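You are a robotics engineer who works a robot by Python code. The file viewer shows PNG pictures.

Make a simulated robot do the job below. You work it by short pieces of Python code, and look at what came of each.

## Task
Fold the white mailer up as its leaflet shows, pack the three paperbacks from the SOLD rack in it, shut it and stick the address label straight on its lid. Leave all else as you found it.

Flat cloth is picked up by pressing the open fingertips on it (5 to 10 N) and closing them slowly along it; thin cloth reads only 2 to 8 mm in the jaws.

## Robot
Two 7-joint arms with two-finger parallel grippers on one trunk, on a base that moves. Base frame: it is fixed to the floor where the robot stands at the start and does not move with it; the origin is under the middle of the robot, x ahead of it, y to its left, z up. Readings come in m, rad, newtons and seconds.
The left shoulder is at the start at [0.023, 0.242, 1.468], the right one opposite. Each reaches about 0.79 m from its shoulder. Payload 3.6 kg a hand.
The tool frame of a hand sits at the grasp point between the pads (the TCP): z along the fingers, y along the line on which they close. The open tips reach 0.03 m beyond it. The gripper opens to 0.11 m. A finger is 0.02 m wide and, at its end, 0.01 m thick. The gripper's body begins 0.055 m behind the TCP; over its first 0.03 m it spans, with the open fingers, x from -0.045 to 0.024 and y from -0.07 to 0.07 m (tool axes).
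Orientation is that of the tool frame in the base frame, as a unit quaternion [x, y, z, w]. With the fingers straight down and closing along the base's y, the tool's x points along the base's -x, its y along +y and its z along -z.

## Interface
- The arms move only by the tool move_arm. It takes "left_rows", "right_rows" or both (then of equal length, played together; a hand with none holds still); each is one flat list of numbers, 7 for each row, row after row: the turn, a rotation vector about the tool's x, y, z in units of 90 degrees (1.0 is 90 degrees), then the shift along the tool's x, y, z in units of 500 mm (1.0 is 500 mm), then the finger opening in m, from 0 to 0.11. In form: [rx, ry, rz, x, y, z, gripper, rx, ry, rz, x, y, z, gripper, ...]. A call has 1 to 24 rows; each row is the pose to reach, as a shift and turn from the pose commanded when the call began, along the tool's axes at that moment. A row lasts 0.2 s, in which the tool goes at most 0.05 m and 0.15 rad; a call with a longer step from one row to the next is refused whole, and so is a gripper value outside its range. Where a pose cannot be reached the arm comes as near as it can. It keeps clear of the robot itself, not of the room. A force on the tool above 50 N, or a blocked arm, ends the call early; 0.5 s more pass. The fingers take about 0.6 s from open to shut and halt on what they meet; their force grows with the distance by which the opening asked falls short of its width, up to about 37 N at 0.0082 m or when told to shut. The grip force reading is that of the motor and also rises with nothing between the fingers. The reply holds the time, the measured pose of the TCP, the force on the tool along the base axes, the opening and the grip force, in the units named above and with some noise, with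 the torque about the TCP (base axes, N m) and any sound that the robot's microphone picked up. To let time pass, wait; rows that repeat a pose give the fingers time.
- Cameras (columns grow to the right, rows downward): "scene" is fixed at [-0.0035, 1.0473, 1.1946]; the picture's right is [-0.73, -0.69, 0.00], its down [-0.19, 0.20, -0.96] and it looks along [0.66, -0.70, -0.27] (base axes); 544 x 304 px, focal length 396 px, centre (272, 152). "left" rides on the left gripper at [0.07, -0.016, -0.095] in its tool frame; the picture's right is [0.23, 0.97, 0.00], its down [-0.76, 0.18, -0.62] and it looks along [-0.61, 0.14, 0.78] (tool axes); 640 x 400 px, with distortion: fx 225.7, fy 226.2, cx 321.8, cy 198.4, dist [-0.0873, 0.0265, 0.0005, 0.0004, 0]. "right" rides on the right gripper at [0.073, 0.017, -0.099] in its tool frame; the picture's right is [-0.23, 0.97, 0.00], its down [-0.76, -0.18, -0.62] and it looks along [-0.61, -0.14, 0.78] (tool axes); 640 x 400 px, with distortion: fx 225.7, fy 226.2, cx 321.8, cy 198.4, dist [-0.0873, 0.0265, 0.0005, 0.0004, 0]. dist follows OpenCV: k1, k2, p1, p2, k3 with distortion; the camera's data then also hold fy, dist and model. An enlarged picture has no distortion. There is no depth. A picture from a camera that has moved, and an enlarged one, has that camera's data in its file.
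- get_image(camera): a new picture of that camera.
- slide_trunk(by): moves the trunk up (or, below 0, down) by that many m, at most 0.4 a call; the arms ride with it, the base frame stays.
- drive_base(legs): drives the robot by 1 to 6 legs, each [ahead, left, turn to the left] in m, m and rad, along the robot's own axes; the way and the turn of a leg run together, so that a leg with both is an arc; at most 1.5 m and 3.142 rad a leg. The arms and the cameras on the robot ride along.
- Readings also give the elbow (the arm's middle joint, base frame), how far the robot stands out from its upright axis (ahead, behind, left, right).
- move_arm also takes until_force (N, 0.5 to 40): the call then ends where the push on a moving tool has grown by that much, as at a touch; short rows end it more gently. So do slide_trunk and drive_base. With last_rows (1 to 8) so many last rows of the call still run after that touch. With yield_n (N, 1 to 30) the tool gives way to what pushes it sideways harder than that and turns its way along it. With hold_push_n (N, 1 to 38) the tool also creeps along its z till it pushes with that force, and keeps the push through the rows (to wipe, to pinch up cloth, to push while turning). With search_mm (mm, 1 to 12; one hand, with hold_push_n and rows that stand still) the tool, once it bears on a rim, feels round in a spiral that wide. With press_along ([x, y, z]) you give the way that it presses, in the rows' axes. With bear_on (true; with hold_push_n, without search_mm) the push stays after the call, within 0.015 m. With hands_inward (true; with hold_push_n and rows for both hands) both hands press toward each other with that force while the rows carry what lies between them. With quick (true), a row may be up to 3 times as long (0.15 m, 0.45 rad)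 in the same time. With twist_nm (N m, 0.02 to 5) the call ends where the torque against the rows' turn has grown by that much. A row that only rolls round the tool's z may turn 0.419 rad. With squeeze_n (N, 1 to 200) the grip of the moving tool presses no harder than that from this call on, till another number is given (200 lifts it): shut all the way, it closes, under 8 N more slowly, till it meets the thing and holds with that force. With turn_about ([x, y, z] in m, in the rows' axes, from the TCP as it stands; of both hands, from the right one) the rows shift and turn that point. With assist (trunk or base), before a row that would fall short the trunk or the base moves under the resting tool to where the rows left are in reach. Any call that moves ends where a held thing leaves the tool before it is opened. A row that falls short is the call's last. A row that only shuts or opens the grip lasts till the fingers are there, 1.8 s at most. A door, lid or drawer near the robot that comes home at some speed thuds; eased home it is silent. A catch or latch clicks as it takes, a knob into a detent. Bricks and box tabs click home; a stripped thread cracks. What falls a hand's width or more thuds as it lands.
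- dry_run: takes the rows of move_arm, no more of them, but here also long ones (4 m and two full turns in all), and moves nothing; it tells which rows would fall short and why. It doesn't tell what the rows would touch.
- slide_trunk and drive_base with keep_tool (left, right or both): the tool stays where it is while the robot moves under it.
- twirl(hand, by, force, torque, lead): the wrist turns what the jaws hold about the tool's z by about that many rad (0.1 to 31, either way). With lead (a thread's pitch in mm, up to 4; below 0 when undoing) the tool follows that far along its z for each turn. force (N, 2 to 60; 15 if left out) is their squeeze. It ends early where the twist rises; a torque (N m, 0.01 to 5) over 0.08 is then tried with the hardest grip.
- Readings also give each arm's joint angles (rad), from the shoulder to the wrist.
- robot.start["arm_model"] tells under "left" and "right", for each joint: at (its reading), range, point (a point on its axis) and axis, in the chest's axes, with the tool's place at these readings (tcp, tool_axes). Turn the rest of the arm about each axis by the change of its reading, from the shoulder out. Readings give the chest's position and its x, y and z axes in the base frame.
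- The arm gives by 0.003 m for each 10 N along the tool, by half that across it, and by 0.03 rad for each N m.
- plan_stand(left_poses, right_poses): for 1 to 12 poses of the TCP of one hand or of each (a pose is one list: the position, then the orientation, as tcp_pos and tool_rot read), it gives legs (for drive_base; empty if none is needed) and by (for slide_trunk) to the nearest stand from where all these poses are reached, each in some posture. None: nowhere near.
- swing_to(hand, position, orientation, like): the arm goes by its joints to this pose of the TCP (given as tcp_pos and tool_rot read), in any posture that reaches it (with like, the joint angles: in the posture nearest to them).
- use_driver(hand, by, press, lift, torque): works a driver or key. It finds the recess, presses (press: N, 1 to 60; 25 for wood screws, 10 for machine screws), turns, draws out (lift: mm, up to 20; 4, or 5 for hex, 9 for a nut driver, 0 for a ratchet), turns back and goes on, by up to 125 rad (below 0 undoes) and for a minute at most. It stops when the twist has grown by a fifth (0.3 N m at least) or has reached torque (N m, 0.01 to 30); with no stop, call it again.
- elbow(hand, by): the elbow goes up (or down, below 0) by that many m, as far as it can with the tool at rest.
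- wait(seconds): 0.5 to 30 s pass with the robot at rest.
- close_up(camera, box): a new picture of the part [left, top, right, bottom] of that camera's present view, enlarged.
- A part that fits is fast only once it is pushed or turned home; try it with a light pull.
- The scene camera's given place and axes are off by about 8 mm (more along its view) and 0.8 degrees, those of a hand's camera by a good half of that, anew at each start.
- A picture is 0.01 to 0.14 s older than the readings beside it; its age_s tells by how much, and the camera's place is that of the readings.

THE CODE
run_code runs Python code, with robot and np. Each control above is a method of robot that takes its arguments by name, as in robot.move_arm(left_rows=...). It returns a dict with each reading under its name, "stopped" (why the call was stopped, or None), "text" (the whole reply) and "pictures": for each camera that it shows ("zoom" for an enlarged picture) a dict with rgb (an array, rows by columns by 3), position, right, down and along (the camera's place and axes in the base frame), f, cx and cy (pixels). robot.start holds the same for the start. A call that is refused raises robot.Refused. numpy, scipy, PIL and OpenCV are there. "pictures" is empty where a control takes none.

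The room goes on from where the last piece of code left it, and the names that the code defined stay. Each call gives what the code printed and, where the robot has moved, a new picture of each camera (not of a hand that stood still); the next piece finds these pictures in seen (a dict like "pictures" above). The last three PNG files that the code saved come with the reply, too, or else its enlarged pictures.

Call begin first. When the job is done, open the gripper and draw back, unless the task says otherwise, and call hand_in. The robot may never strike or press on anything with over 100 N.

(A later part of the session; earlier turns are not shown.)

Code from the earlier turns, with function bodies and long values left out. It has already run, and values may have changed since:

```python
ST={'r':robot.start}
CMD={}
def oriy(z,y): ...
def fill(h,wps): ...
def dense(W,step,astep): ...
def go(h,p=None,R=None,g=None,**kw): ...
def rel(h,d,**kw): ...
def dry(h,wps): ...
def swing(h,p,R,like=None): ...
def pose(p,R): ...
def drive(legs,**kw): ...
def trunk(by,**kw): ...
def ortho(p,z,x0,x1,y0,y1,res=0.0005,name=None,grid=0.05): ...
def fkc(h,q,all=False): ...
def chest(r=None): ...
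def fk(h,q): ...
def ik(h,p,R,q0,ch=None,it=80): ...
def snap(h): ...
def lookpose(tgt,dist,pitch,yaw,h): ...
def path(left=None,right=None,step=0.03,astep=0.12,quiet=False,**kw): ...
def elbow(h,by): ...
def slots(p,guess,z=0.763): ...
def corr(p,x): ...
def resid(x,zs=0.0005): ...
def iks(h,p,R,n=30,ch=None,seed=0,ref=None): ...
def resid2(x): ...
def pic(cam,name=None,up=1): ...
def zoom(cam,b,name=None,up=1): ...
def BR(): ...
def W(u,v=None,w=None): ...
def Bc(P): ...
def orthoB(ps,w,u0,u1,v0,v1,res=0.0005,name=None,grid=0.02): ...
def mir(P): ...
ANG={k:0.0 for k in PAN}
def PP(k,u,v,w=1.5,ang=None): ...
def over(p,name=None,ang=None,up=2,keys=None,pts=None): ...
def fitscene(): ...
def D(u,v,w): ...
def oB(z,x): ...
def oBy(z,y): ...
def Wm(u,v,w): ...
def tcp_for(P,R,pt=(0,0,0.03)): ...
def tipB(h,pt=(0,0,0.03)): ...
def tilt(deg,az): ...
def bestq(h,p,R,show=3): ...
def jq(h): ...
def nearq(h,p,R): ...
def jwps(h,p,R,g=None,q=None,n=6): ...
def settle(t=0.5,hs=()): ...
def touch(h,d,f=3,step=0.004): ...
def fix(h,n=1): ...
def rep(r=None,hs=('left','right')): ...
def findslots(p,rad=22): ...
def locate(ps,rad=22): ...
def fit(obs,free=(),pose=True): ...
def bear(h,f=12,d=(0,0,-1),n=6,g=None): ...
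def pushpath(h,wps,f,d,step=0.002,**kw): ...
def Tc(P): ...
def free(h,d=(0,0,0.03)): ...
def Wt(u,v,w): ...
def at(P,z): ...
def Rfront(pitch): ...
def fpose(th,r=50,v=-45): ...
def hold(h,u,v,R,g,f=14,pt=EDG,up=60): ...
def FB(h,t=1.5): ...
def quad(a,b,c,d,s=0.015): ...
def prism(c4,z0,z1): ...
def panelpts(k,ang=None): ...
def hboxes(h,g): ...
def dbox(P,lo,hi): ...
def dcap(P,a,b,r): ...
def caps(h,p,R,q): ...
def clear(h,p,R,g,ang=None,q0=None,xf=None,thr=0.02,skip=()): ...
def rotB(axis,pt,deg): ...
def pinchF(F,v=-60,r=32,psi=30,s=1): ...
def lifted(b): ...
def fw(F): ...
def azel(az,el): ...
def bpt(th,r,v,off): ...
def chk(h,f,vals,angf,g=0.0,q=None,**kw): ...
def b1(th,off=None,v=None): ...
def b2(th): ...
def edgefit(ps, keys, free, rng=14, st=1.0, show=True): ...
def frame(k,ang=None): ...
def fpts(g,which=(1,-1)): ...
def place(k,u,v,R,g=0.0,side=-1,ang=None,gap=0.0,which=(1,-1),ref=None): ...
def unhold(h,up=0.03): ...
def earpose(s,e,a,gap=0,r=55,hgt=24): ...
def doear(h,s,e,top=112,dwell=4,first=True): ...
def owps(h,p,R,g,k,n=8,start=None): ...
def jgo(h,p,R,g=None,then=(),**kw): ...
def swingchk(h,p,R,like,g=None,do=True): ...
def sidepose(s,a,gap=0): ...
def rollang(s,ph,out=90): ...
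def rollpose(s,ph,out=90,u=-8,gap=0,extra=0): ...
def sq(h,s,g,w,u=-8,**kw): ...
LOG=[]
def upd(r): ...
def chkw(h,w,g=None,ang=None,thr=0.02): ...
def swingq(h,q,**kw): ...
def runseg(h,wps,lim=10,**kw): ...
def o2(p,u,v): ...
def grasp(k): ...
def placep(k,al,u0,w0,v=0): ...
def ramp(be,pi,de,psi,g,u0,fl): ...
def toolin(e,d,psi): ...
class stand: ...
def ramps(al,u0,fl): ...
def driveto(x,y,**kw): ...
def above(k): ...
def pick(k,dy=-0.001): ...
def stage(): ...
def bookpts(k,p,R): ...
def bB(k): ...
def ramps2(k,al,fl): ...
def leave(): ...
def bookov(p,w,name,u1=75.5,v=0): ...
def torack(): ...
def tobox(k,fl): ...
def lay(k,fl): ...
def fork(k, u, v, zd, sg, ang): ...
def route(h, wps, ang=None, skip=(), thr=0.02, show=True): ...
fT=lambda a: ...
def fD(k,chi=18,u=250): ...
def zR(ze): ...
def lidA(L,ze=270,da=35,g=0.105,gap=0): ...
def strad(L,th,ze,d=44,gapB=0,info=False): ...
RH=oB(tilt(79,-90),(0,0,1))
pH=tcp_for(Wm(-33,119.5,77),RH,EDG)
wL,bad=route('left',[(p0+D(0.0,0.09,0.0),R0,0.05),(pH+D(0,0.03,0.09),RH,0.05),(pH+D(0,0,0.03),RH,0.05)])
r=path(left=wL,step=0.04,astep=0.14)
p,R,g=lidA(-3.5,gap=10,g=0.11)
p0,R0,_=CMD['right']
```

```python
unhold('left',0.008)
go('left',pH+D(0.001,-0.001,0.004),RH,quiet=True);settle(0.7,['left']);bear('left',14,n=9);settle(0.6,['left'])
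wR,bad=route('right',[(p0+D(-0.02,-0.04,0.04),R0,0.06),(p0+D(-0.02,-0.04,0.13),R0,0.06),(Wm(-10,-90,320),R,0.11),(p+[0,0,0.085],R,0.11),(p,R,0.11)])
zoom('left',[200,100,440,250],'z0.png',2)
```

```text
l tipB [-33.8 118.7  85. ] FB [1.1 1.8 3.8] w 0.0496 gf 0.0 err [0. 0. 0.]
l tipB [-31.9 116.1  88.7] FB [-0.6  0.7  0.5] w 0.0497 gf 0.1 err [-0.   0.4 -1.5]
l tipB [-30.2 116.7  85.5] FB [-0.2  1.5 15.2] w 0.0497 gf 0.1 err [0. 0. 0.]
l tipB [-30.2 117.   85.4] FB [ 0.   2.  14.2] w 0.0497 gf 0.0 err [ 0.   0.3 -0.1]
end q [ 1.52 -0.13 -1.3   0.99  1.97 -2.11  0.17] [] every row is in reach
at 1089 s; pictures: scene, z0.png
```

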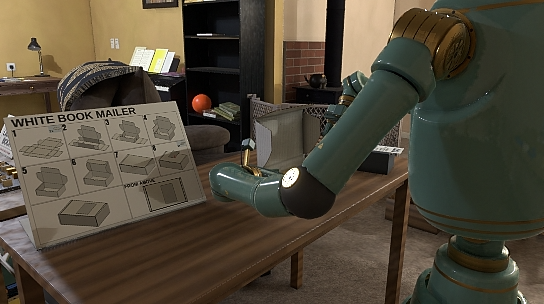

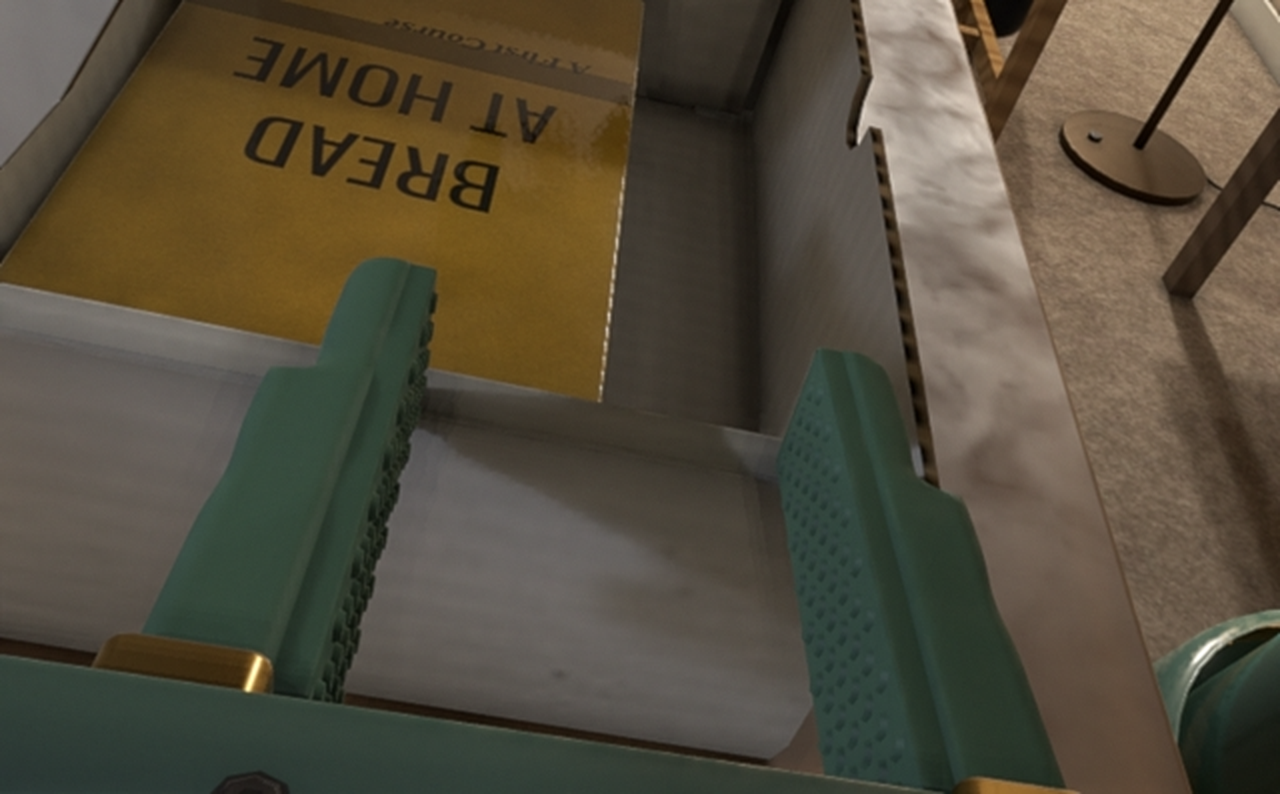

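```python
r=path(right=wR[:-6],step=0.04,astep=0.14);assert not r['bad']
r=path(right=wR[-6:],step=0.015,until_force=3);assert not r['bad']
over(pic('right'),'z0.png')
r=path(right=[lidA(L,g=0.11) for L in (0,6,12,18,25)],step=0.008,until_force=7);settle(0.6,['left','right'])
over(zoom('left',[100,0,420,230]),'z1.png',ang={'lid':25});over(pic('right'),'z2.png',ang={'lid':25})
```

```text
r tipB [ 44.6  27.5 274.3] FB [0.7 0.2 0.1] w 0.1099 gf 0.1 err [-1.   2.5 -0.7]
r tipB [ 45.7  28.1 190.3] FB [ 1.   0.6 -0.6] w 0.1099 gf 0.0 err [-0.   3.1  0.3]
r tipB [-20.   25.8 183.3] FB [ 1.1 -0.2  1.4] w 0.1099 gf 0.0 err [0.7 0.8 0.8]
l tipB [-30.2 116.6  85.5] FB [ 0.1  2.4 12.9] w 0.0497 gf 0.1 err [ 0.1 -0.1  0.1]
r tipB [-20.2  25.9 183.1] FB [ 1.  -1.   1.2] w 0.1099 gf 0.1 err [0.5 0.9 0.6]
at 1102 s; pictures: scene, right, z0.png, z1.png, z2.png
```

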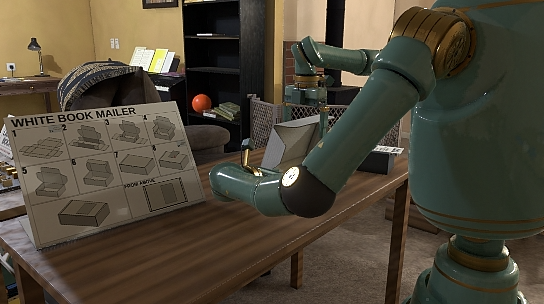

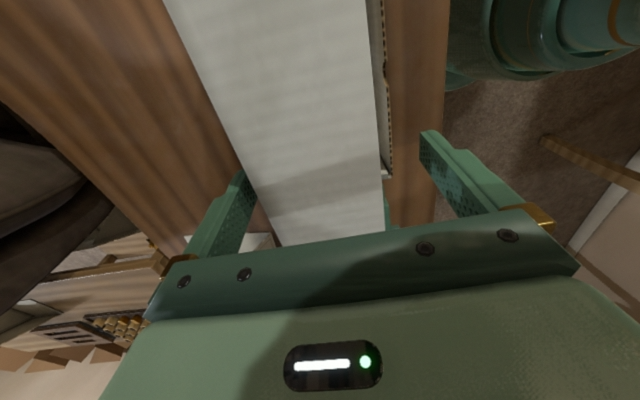

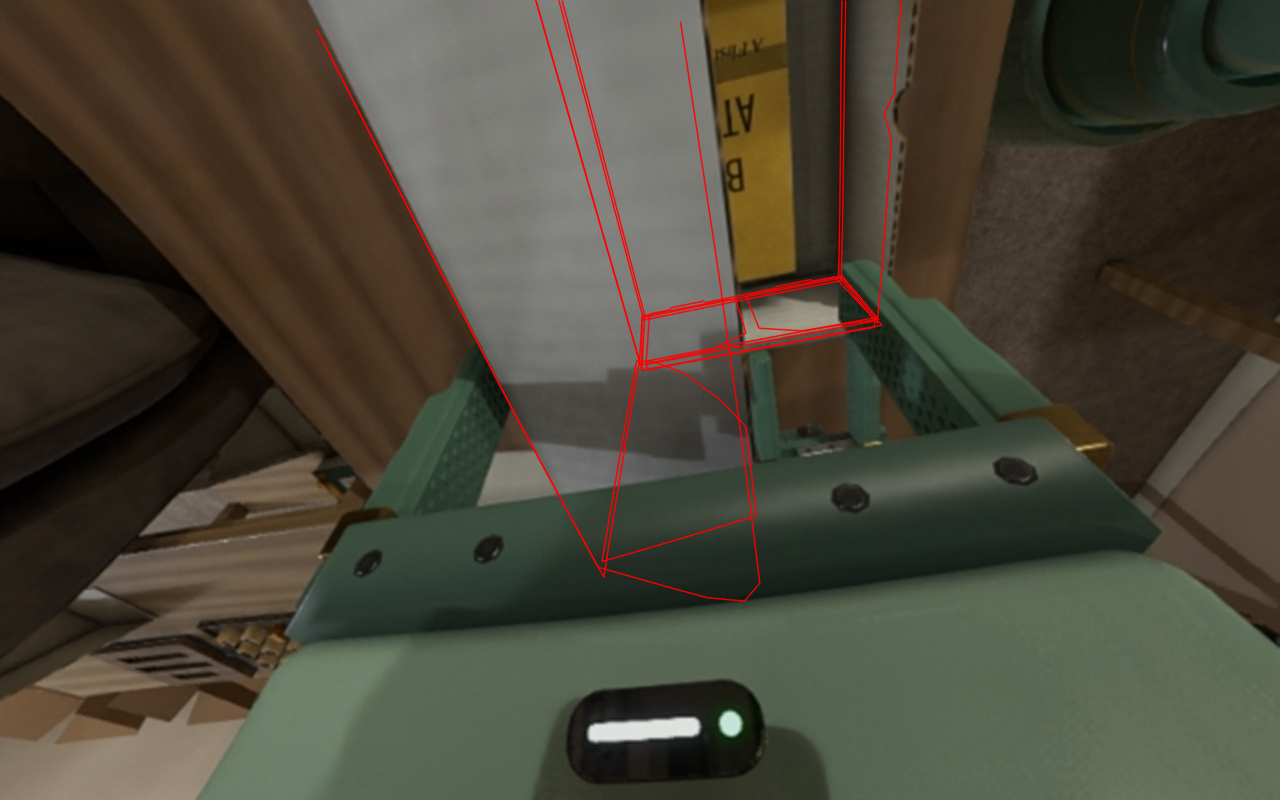

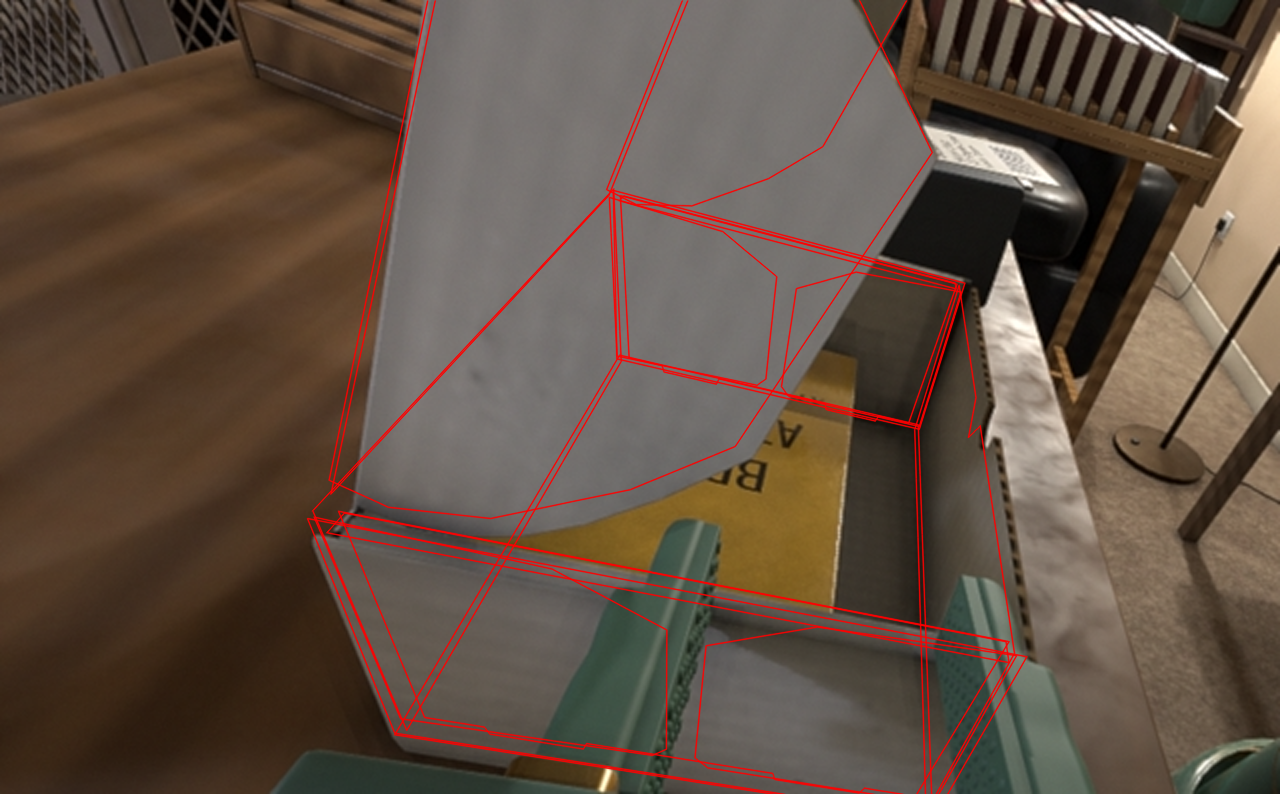

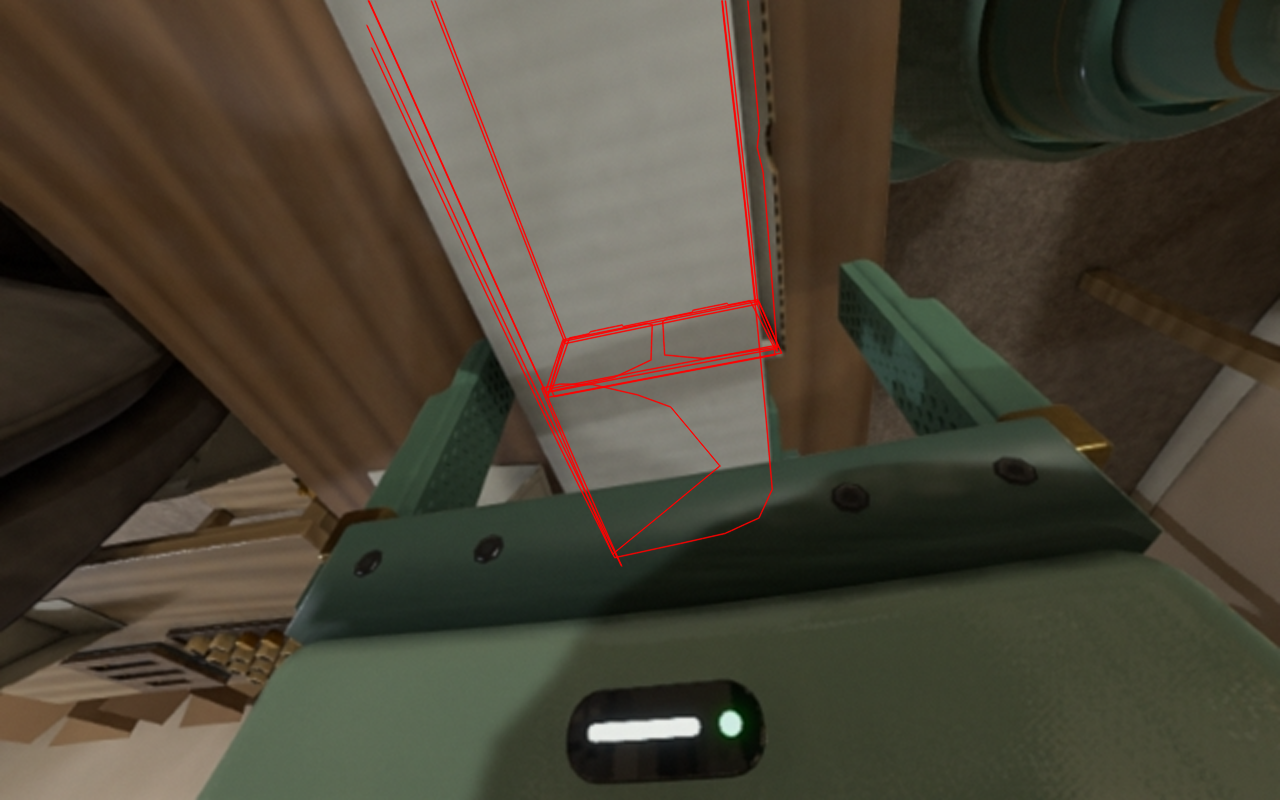

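```python
ANG['B']=91.0
r=path(right=[lidA(L,g=0.11) for L in (28,35,43)],step=0.008,until_force=6);settle(0.6,['left','right'])
ANG['lid']=43;ANG['dL']=ANG['dR']=88
pl=zoom('left',[140,0,460,230]);over(pl,'z1.png');pr=pic('right');over(pr,'z2.png');ps=zoom('scene',[220,70,400,200]);over(ps,'z0.png')
```

```text
r tipB [-57.7  25.4 161.8] FB [ 1.9 -0.1  1.4] w 0.1099 gf 0.0 err [0.9 0.5 1.8]
l tipB [-30.2 116.6  85.4] FB [-0.1  1.8 13.5] w 0.0497 gf 0.0 err [ 0.1 -0.1  0. ]
r tipB [-57.9  25.4 161.7] FB [ 2.  -0.6  1.3] w 0.1099 gf 0.1 err [0.7 0.5 1.7]
at 1105 s; pictures: scene, right, z1.png, z2.png, z0.png
```

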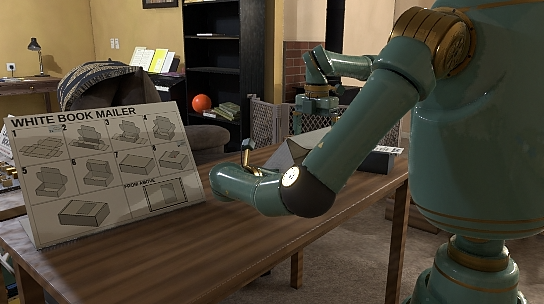

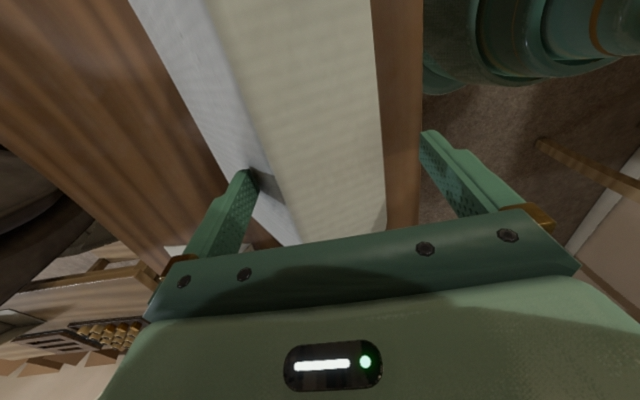

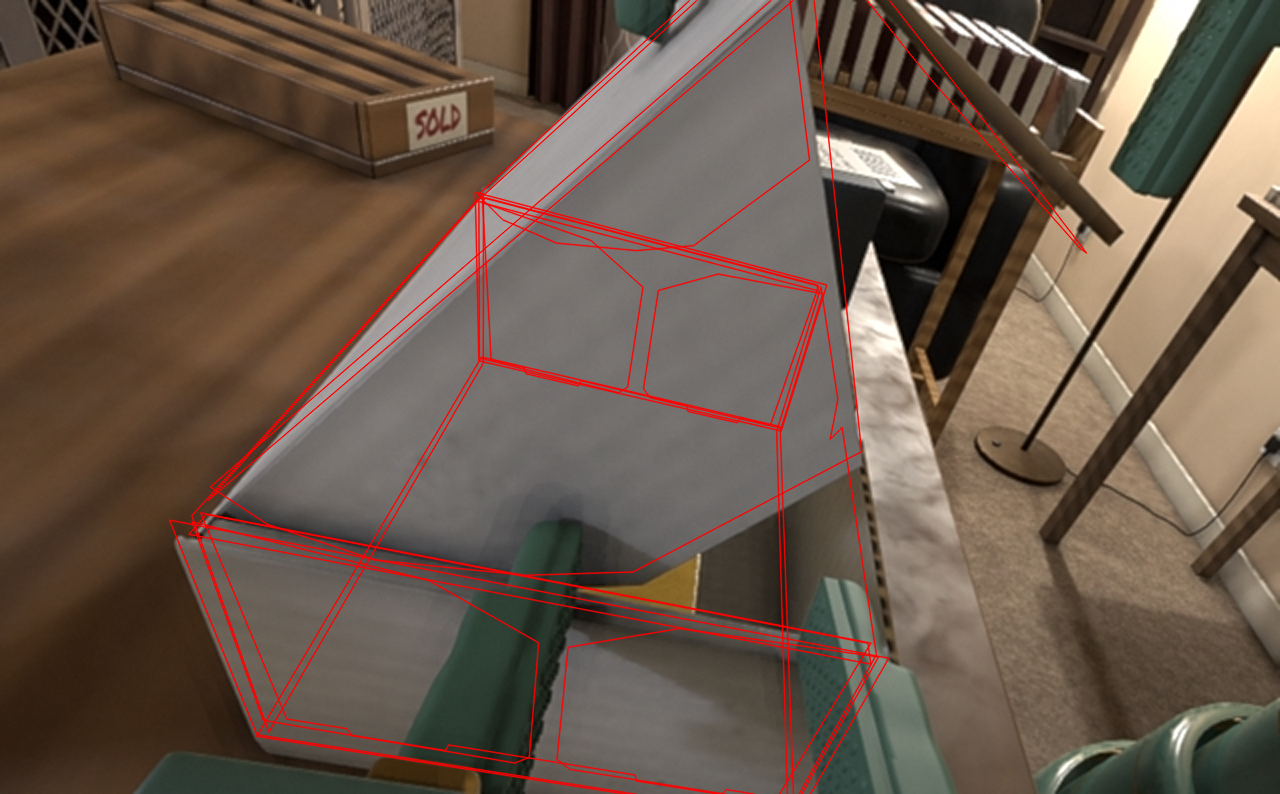

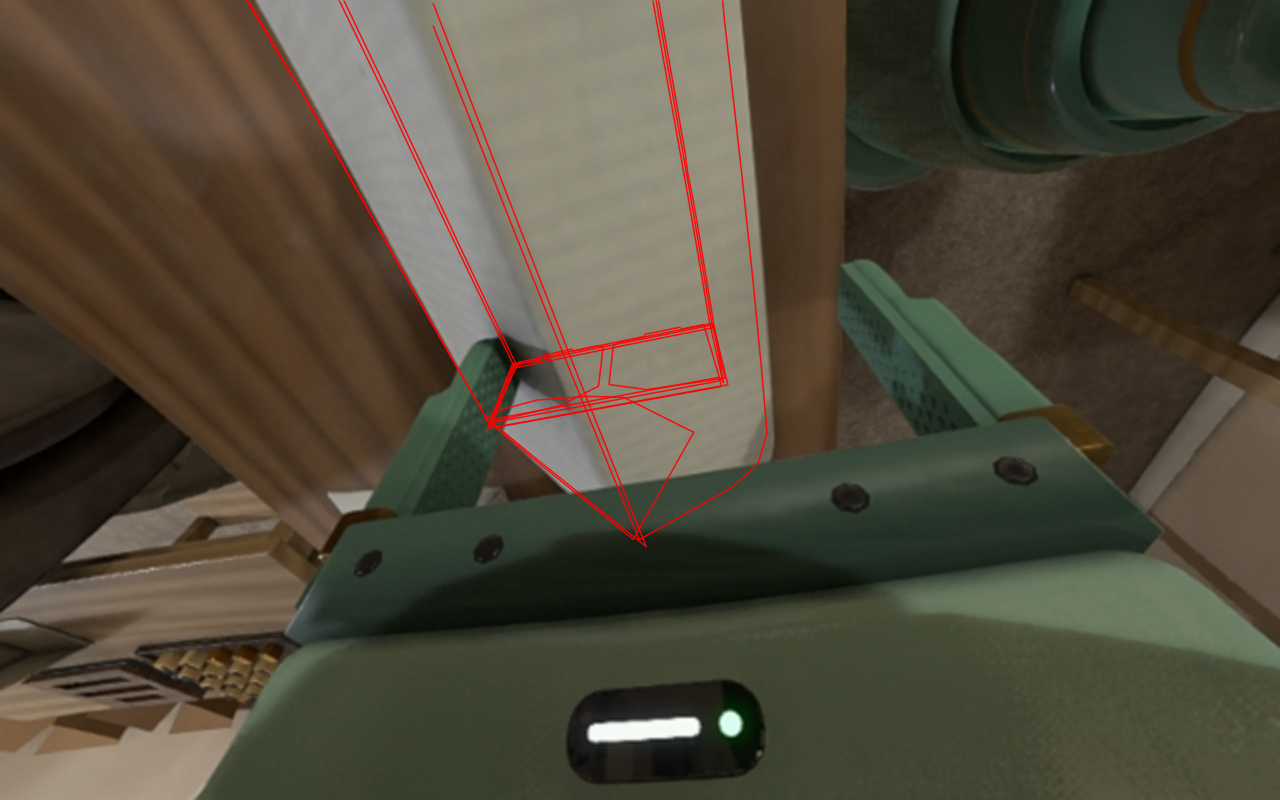

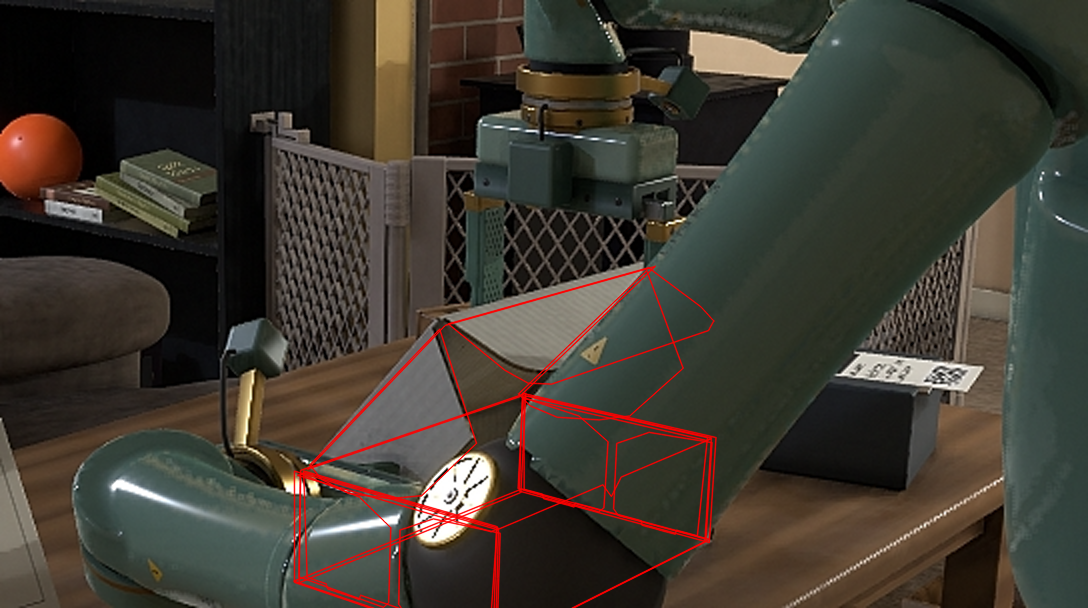

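```python
w=[lidA(49.5,g=0.105)]
w+=[strad(49.5,71,270,41,gapB=14),strad(50,72,270,42,gapB=1)]
ANG['B']=90;w+=[strad(53,85,273,43)]
ANG['B']=89;w+=[strad(56.5,95,277,44),strad(61,100,281,44,info=True)]
r=path(right=w[:2],step=0.005,astep=0.05,quiet=True);assert not r['bad']
r=path(right=[(w[1][0]+(w[2][0]-w[1][0])*t,w[2][1],w[1][2]+(w[2][2]-w[1][2])*t) for t in (0.33,0.66,1)]+w[3:],step=0.004,astep=0.04);rep()
ANG['lid']=61;ANG['tuck']=100;ANG['dL']=ANG['dR']=89
pl=zoom('left',[240,20,440,200]);over(pl,'z1.png',keys=['F','tuck','lid']);pr=pic('right');over(pr,'z2.png',keys=['F','tuck','lid'])
```

```text
61 100 281 g 69 dA 58 B [-68.9  25.  110.2] Bout [-78.8  25.  108.2] tip [-76.1   0.   90.4]
r tipB [-35.9  25.3 116.3] FB [-2.7 -1.2  2.5] w 0.0682 gf 0.8 err [-0.6  0.3 -0.4]
l tipB [-30.8 117.2  85.5] FB [-0.6  1.3 14.3] w 0.0497 gf 0.1 err [-0.7  0.5  0.1]
r tipB [-35.9  25.3 116.3] FB [-2.7 -1.2  2.5] w 0.0682 gf 0.8 err [-0.6  0.3 -0.4]
at 1110 s; pictures: scene, right, z1.png, z2.png
```

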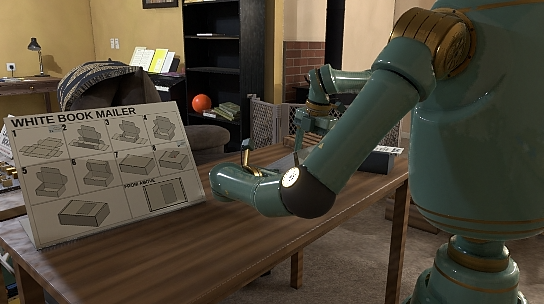

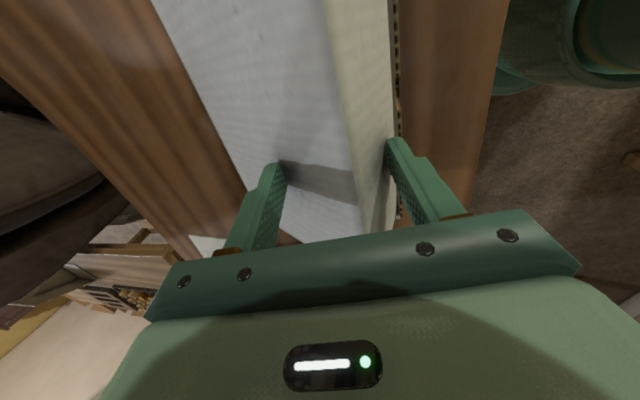

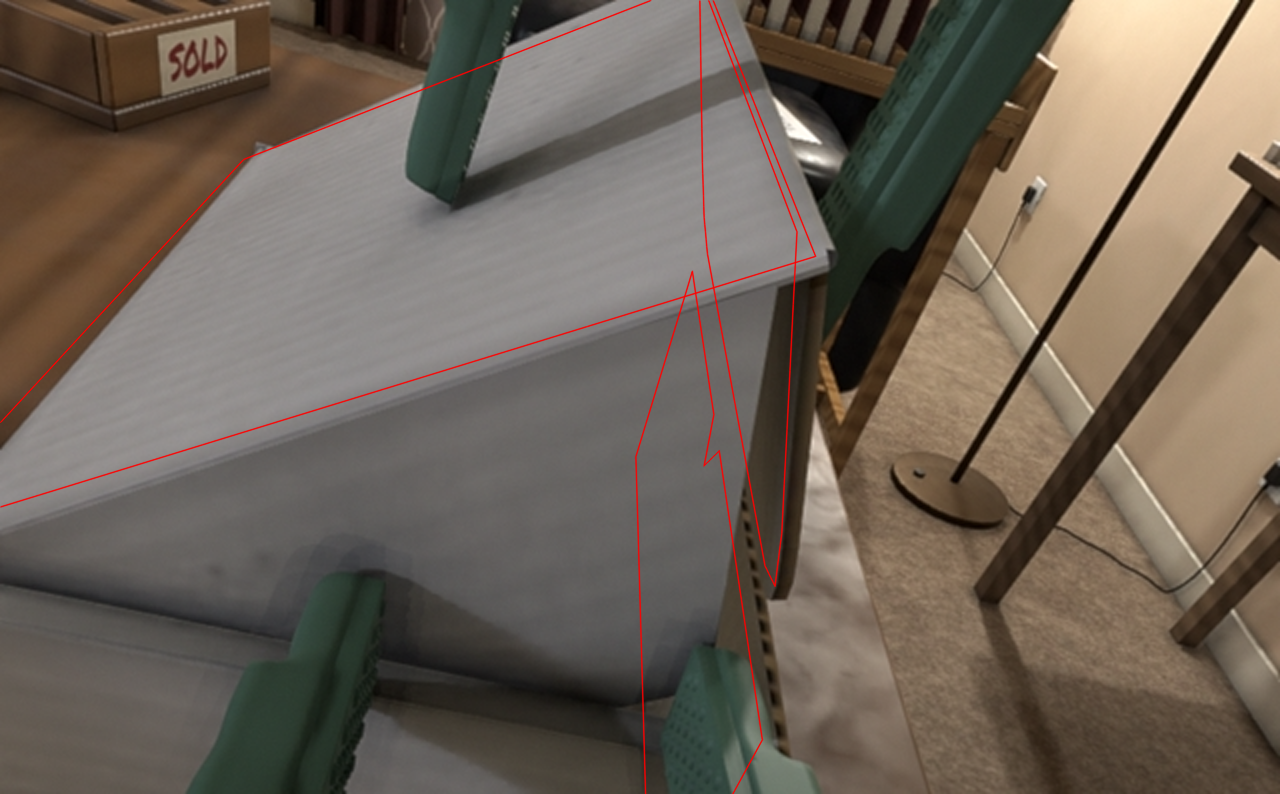

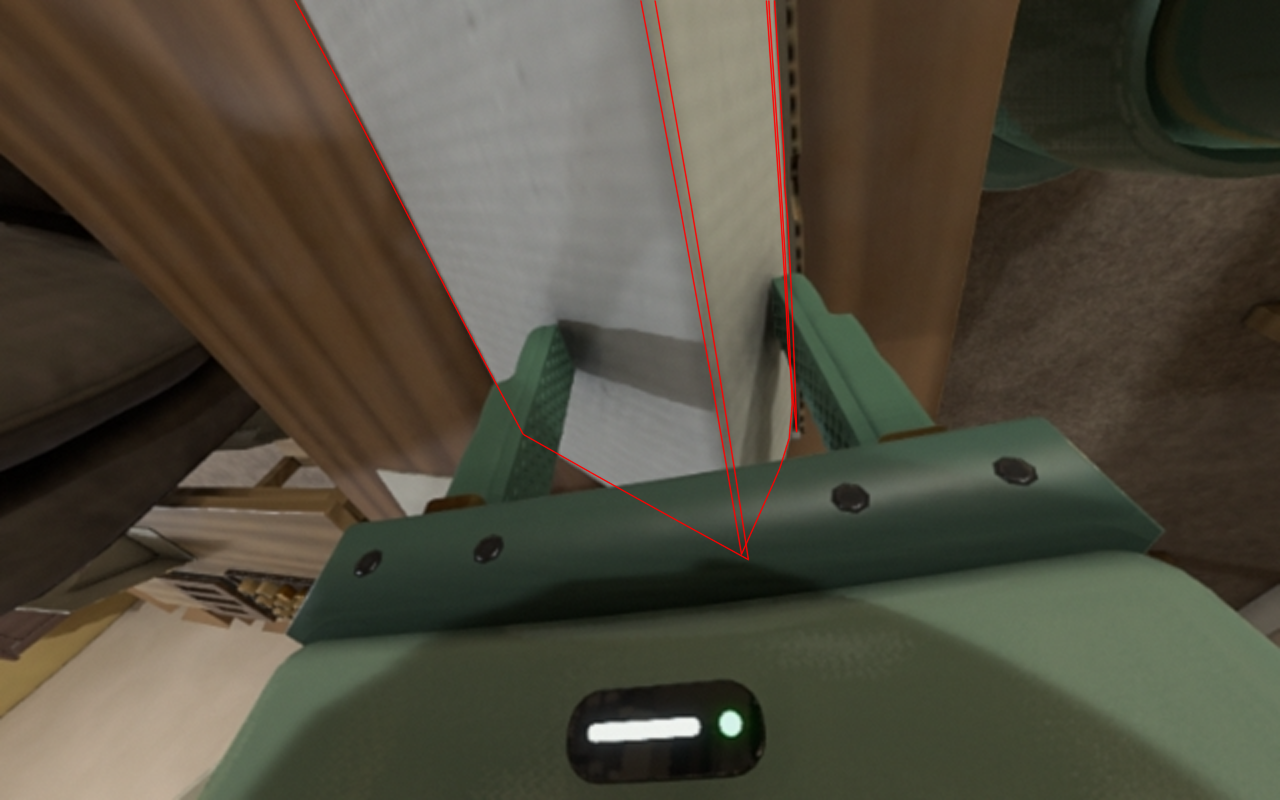

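```python
w=[strad(63,103.5,283,44,info=True),strad(67.5,103.5,286,44,info=True),strad(70.5,102,286,43,info=True)]
r=path(right=w,step=0.004,astep=0.04);rep()
ANG['lid']=70.5;ANG['tuck']=102
pl=zoom('left',[240,20,440,200]);over(pl,'z1.png',keys=[]);pr=zoom('right',[280,0,480,200]);over(pr,'z2.png',keys=[])
```

```text
63 103.5 283 g 68 dA 60 B [-67.5  25.  104.2] Bout [-77.2  25.  101.9] tip [-72.8   0.   83.8]
67.5 103.5 286 g 70 dA 63 B [-69.3  25.   92.6] Bout [-78.9  25.   89.9] tip [-72.9   0.   71.9]
70.5 102 286 g 74 dA 67 B [-71.   25.   86.1] Bout [-80.6  25.   83.3] tip [-74.2  -0.   64.3]
r tipB [-35.5  25.1  97. ] FB [-2.  -0.7  3.8] w 0.0744 gf 1.9 err [0.1 0.1 0.7]
l tipB [-30.8 117.2  85.5] FB [ 1.2  1.8 14.7] w 0.0497 gf 0.0 err [-0.7  0.5  0.1]
r tipB [-35.5  25.1  97. ] FB [-2.  -0.7  3.8] w 0.0744 gf 1.9 err [0.1 0.1 0.7]
at 1111 s; pictures: scene, right, z1.png, z2.png
```

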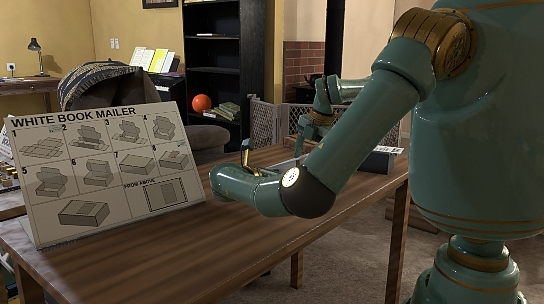

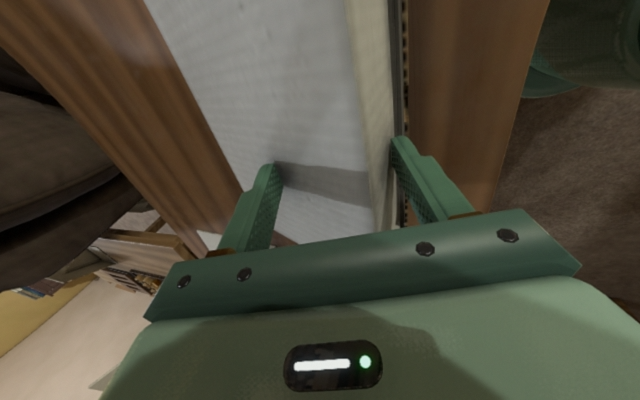

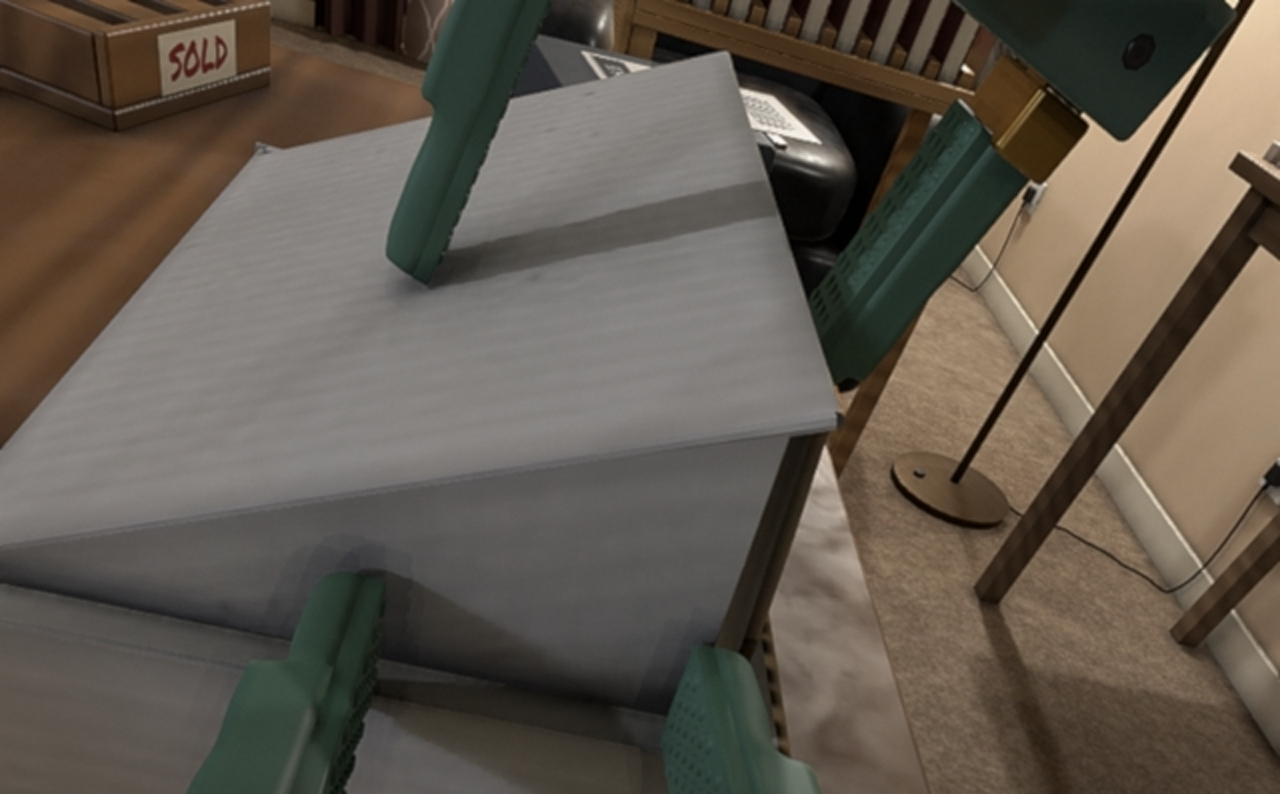

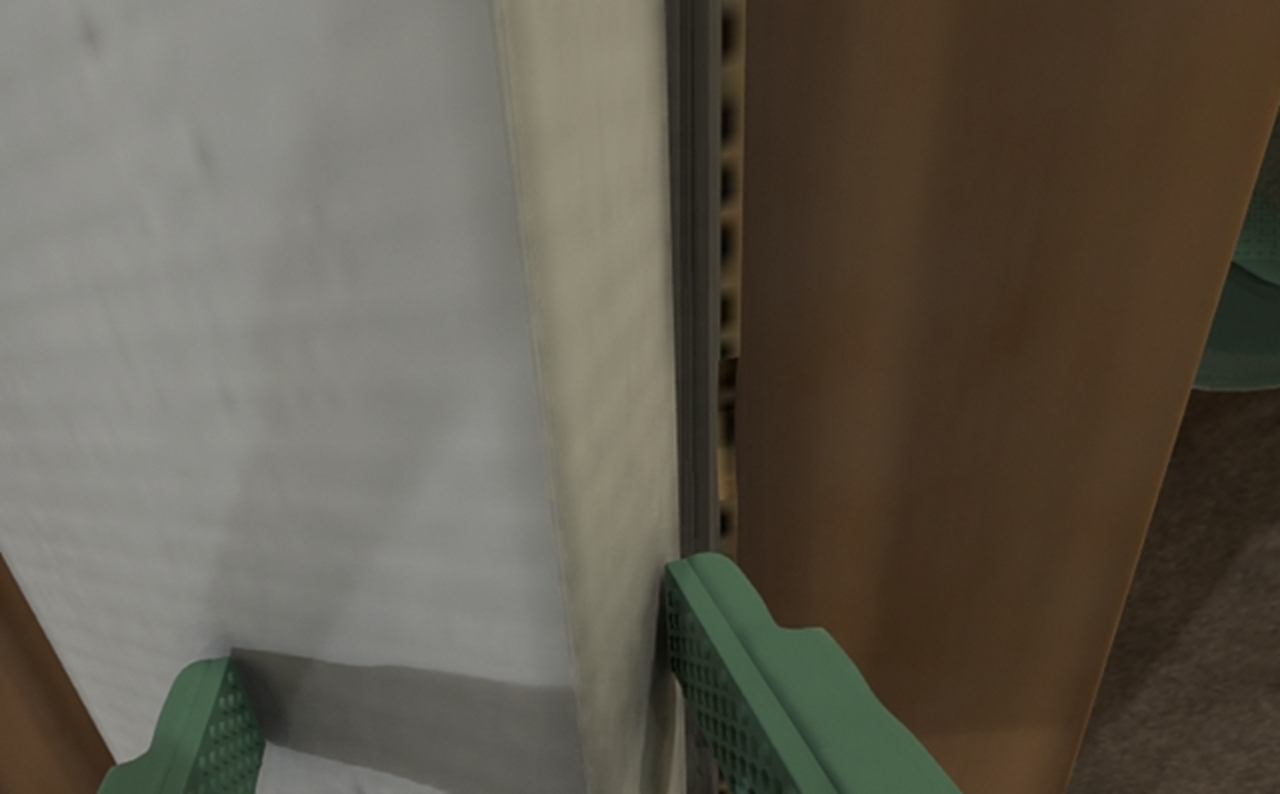

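```python
w=[lidA(73,283,67,0.084),lidA(77,277,67,0.095),lidA(82,272,67,0.10)]
r=path(right=w,step=0.004,astep=0.04);rep()
r=path(right=[lidA(88,270,67,0.10)],step=0.003,astep=0.04,until_force=10);settle(0.6,['left','right'])
ANG['lid']=88;ANG['tuck']=90
pl=zoom('left',[140,20,460,230]);over(pl,'z1.png',keys=[]);pr=pic('right');over(pr,'z2.png',keys=[]);print(LOG[-3:])
```

```text
r tipB [-53.7  26.   88.7] FB [ 2.1 -2.   1.9] w 0.0998 gf 0.9 err [0.5 1.1 0.4]
l tipB [-29.7 117.2  84.6] FB [-1.2  2.3 13.3] w 0.0497 gf 0.1 err [ 0.4  0.5 -0.8]
r tipB [-53.7  26.   88.7] FB [ 2.1 -2.   1.9] w 0.0998 gf 0.9 err [0.5 1.1 0.4]
r tipB [-54.3  26.3  81. ] FB [1.2 0.2 1.9] w 0.0998 gf 0.8 err [ 1.   1.4 -0.4]
l tipB [-30.  117.3  84.6] FB [-0.1  1.1 13.2] w 0.0497 gf 0.0 err [ 0.3  0.7 -0.9]
r tipB [-54.2  26.3  81. ] FB [1.7 1.8 3.3] w 0.0998 gf 0.9 err [ 1.   1.4 -0.4]
[(606.8, 'heard: click, click'), (722.6, 'heard: click, click')]
at 1115 s; pictures: scene, right, z1.png, z2.png
```

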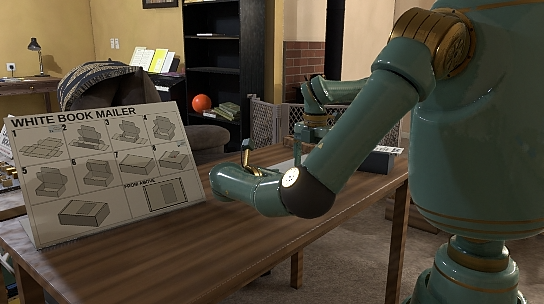

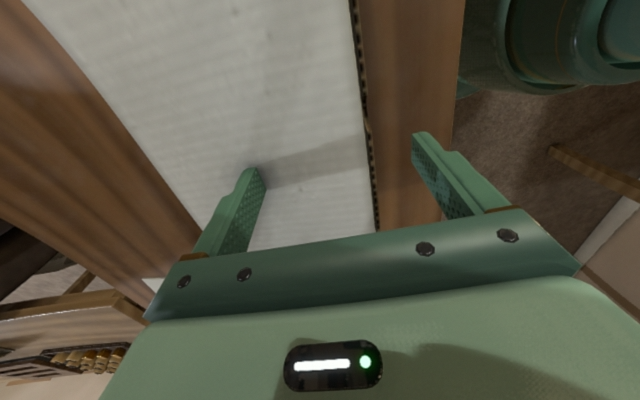

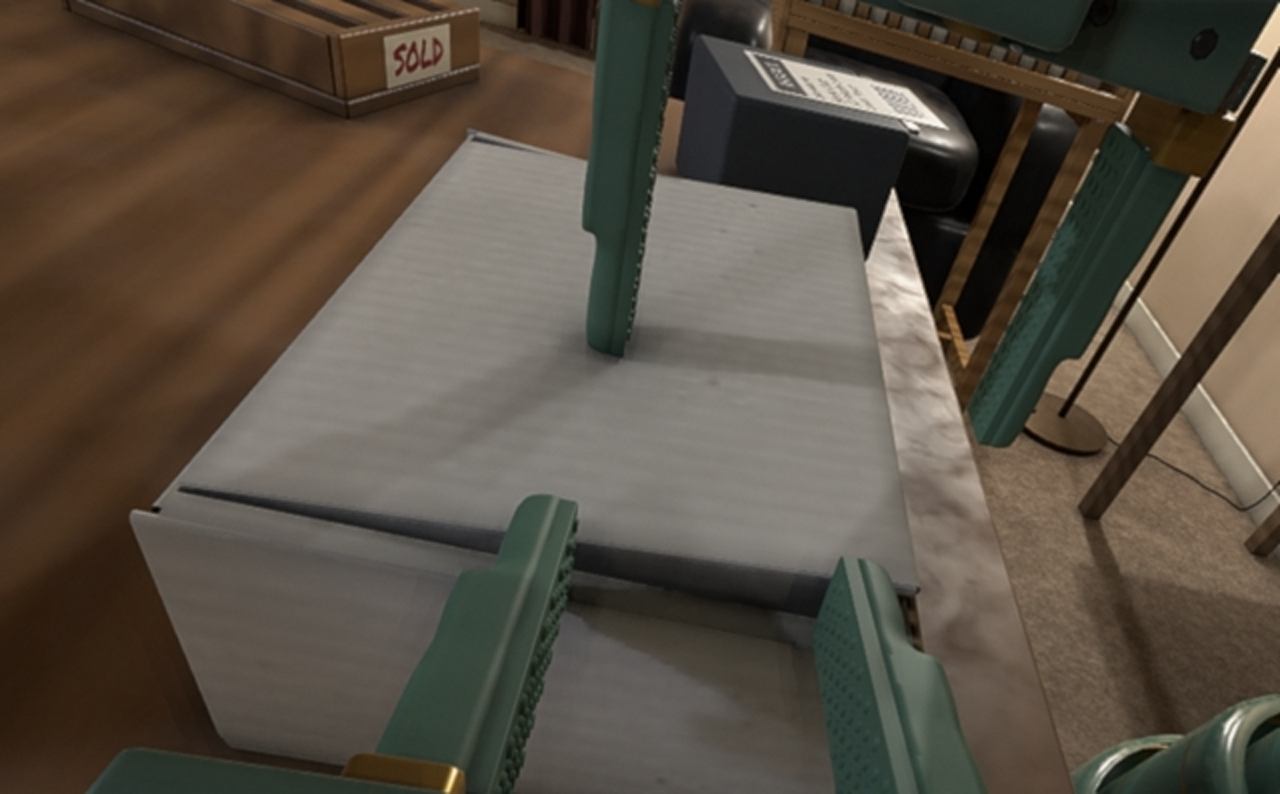

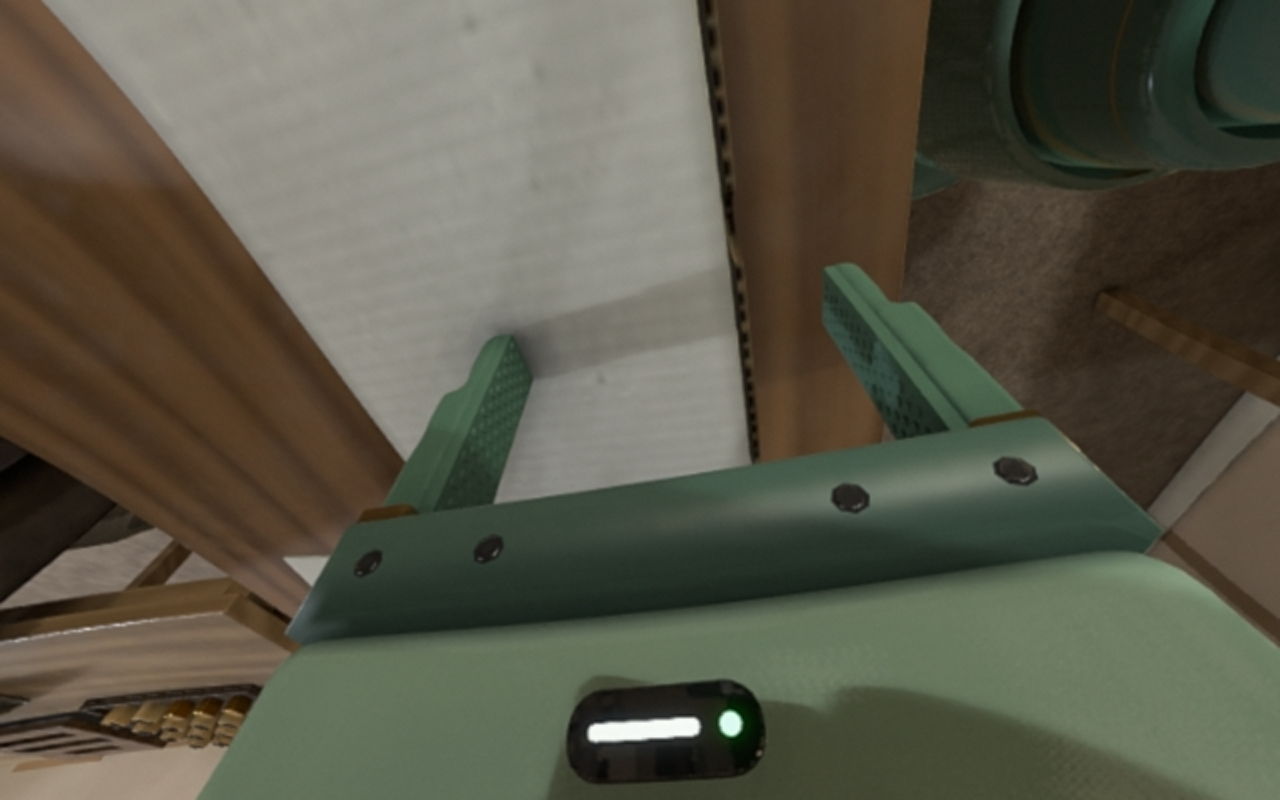

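```python
r=rel('right',[0,0,-0.0055],step=0.0015,until_force=8);settle(0.6,['right']);print(FB('right',6));print(FB('right',2))
pl=zoom('left',[140,20,460,230]);over(pl,'z1.png',keys=[]);print(LOG[-3:])
```

```text
r tipB [-56.2  25.9  76.6] FB [-0.7  0.2  3.8] w 0.0996 gf 0.1 err [-0.9  0.9  0.7]
r tipB [-56.1  26.   76.6] FB [-1.3  1.4  1.8] w 0.0996 gf 0.1 err [-0.9  0.9  0.7]
[-0.87  0.65  1.6 ]
[-1.07  0.66  1.6 ]
[(606.8, 'heard: click, click'), (722.6, 'heard: click, click')]
at 1125 s; pictures: scene, right, z1.png
```

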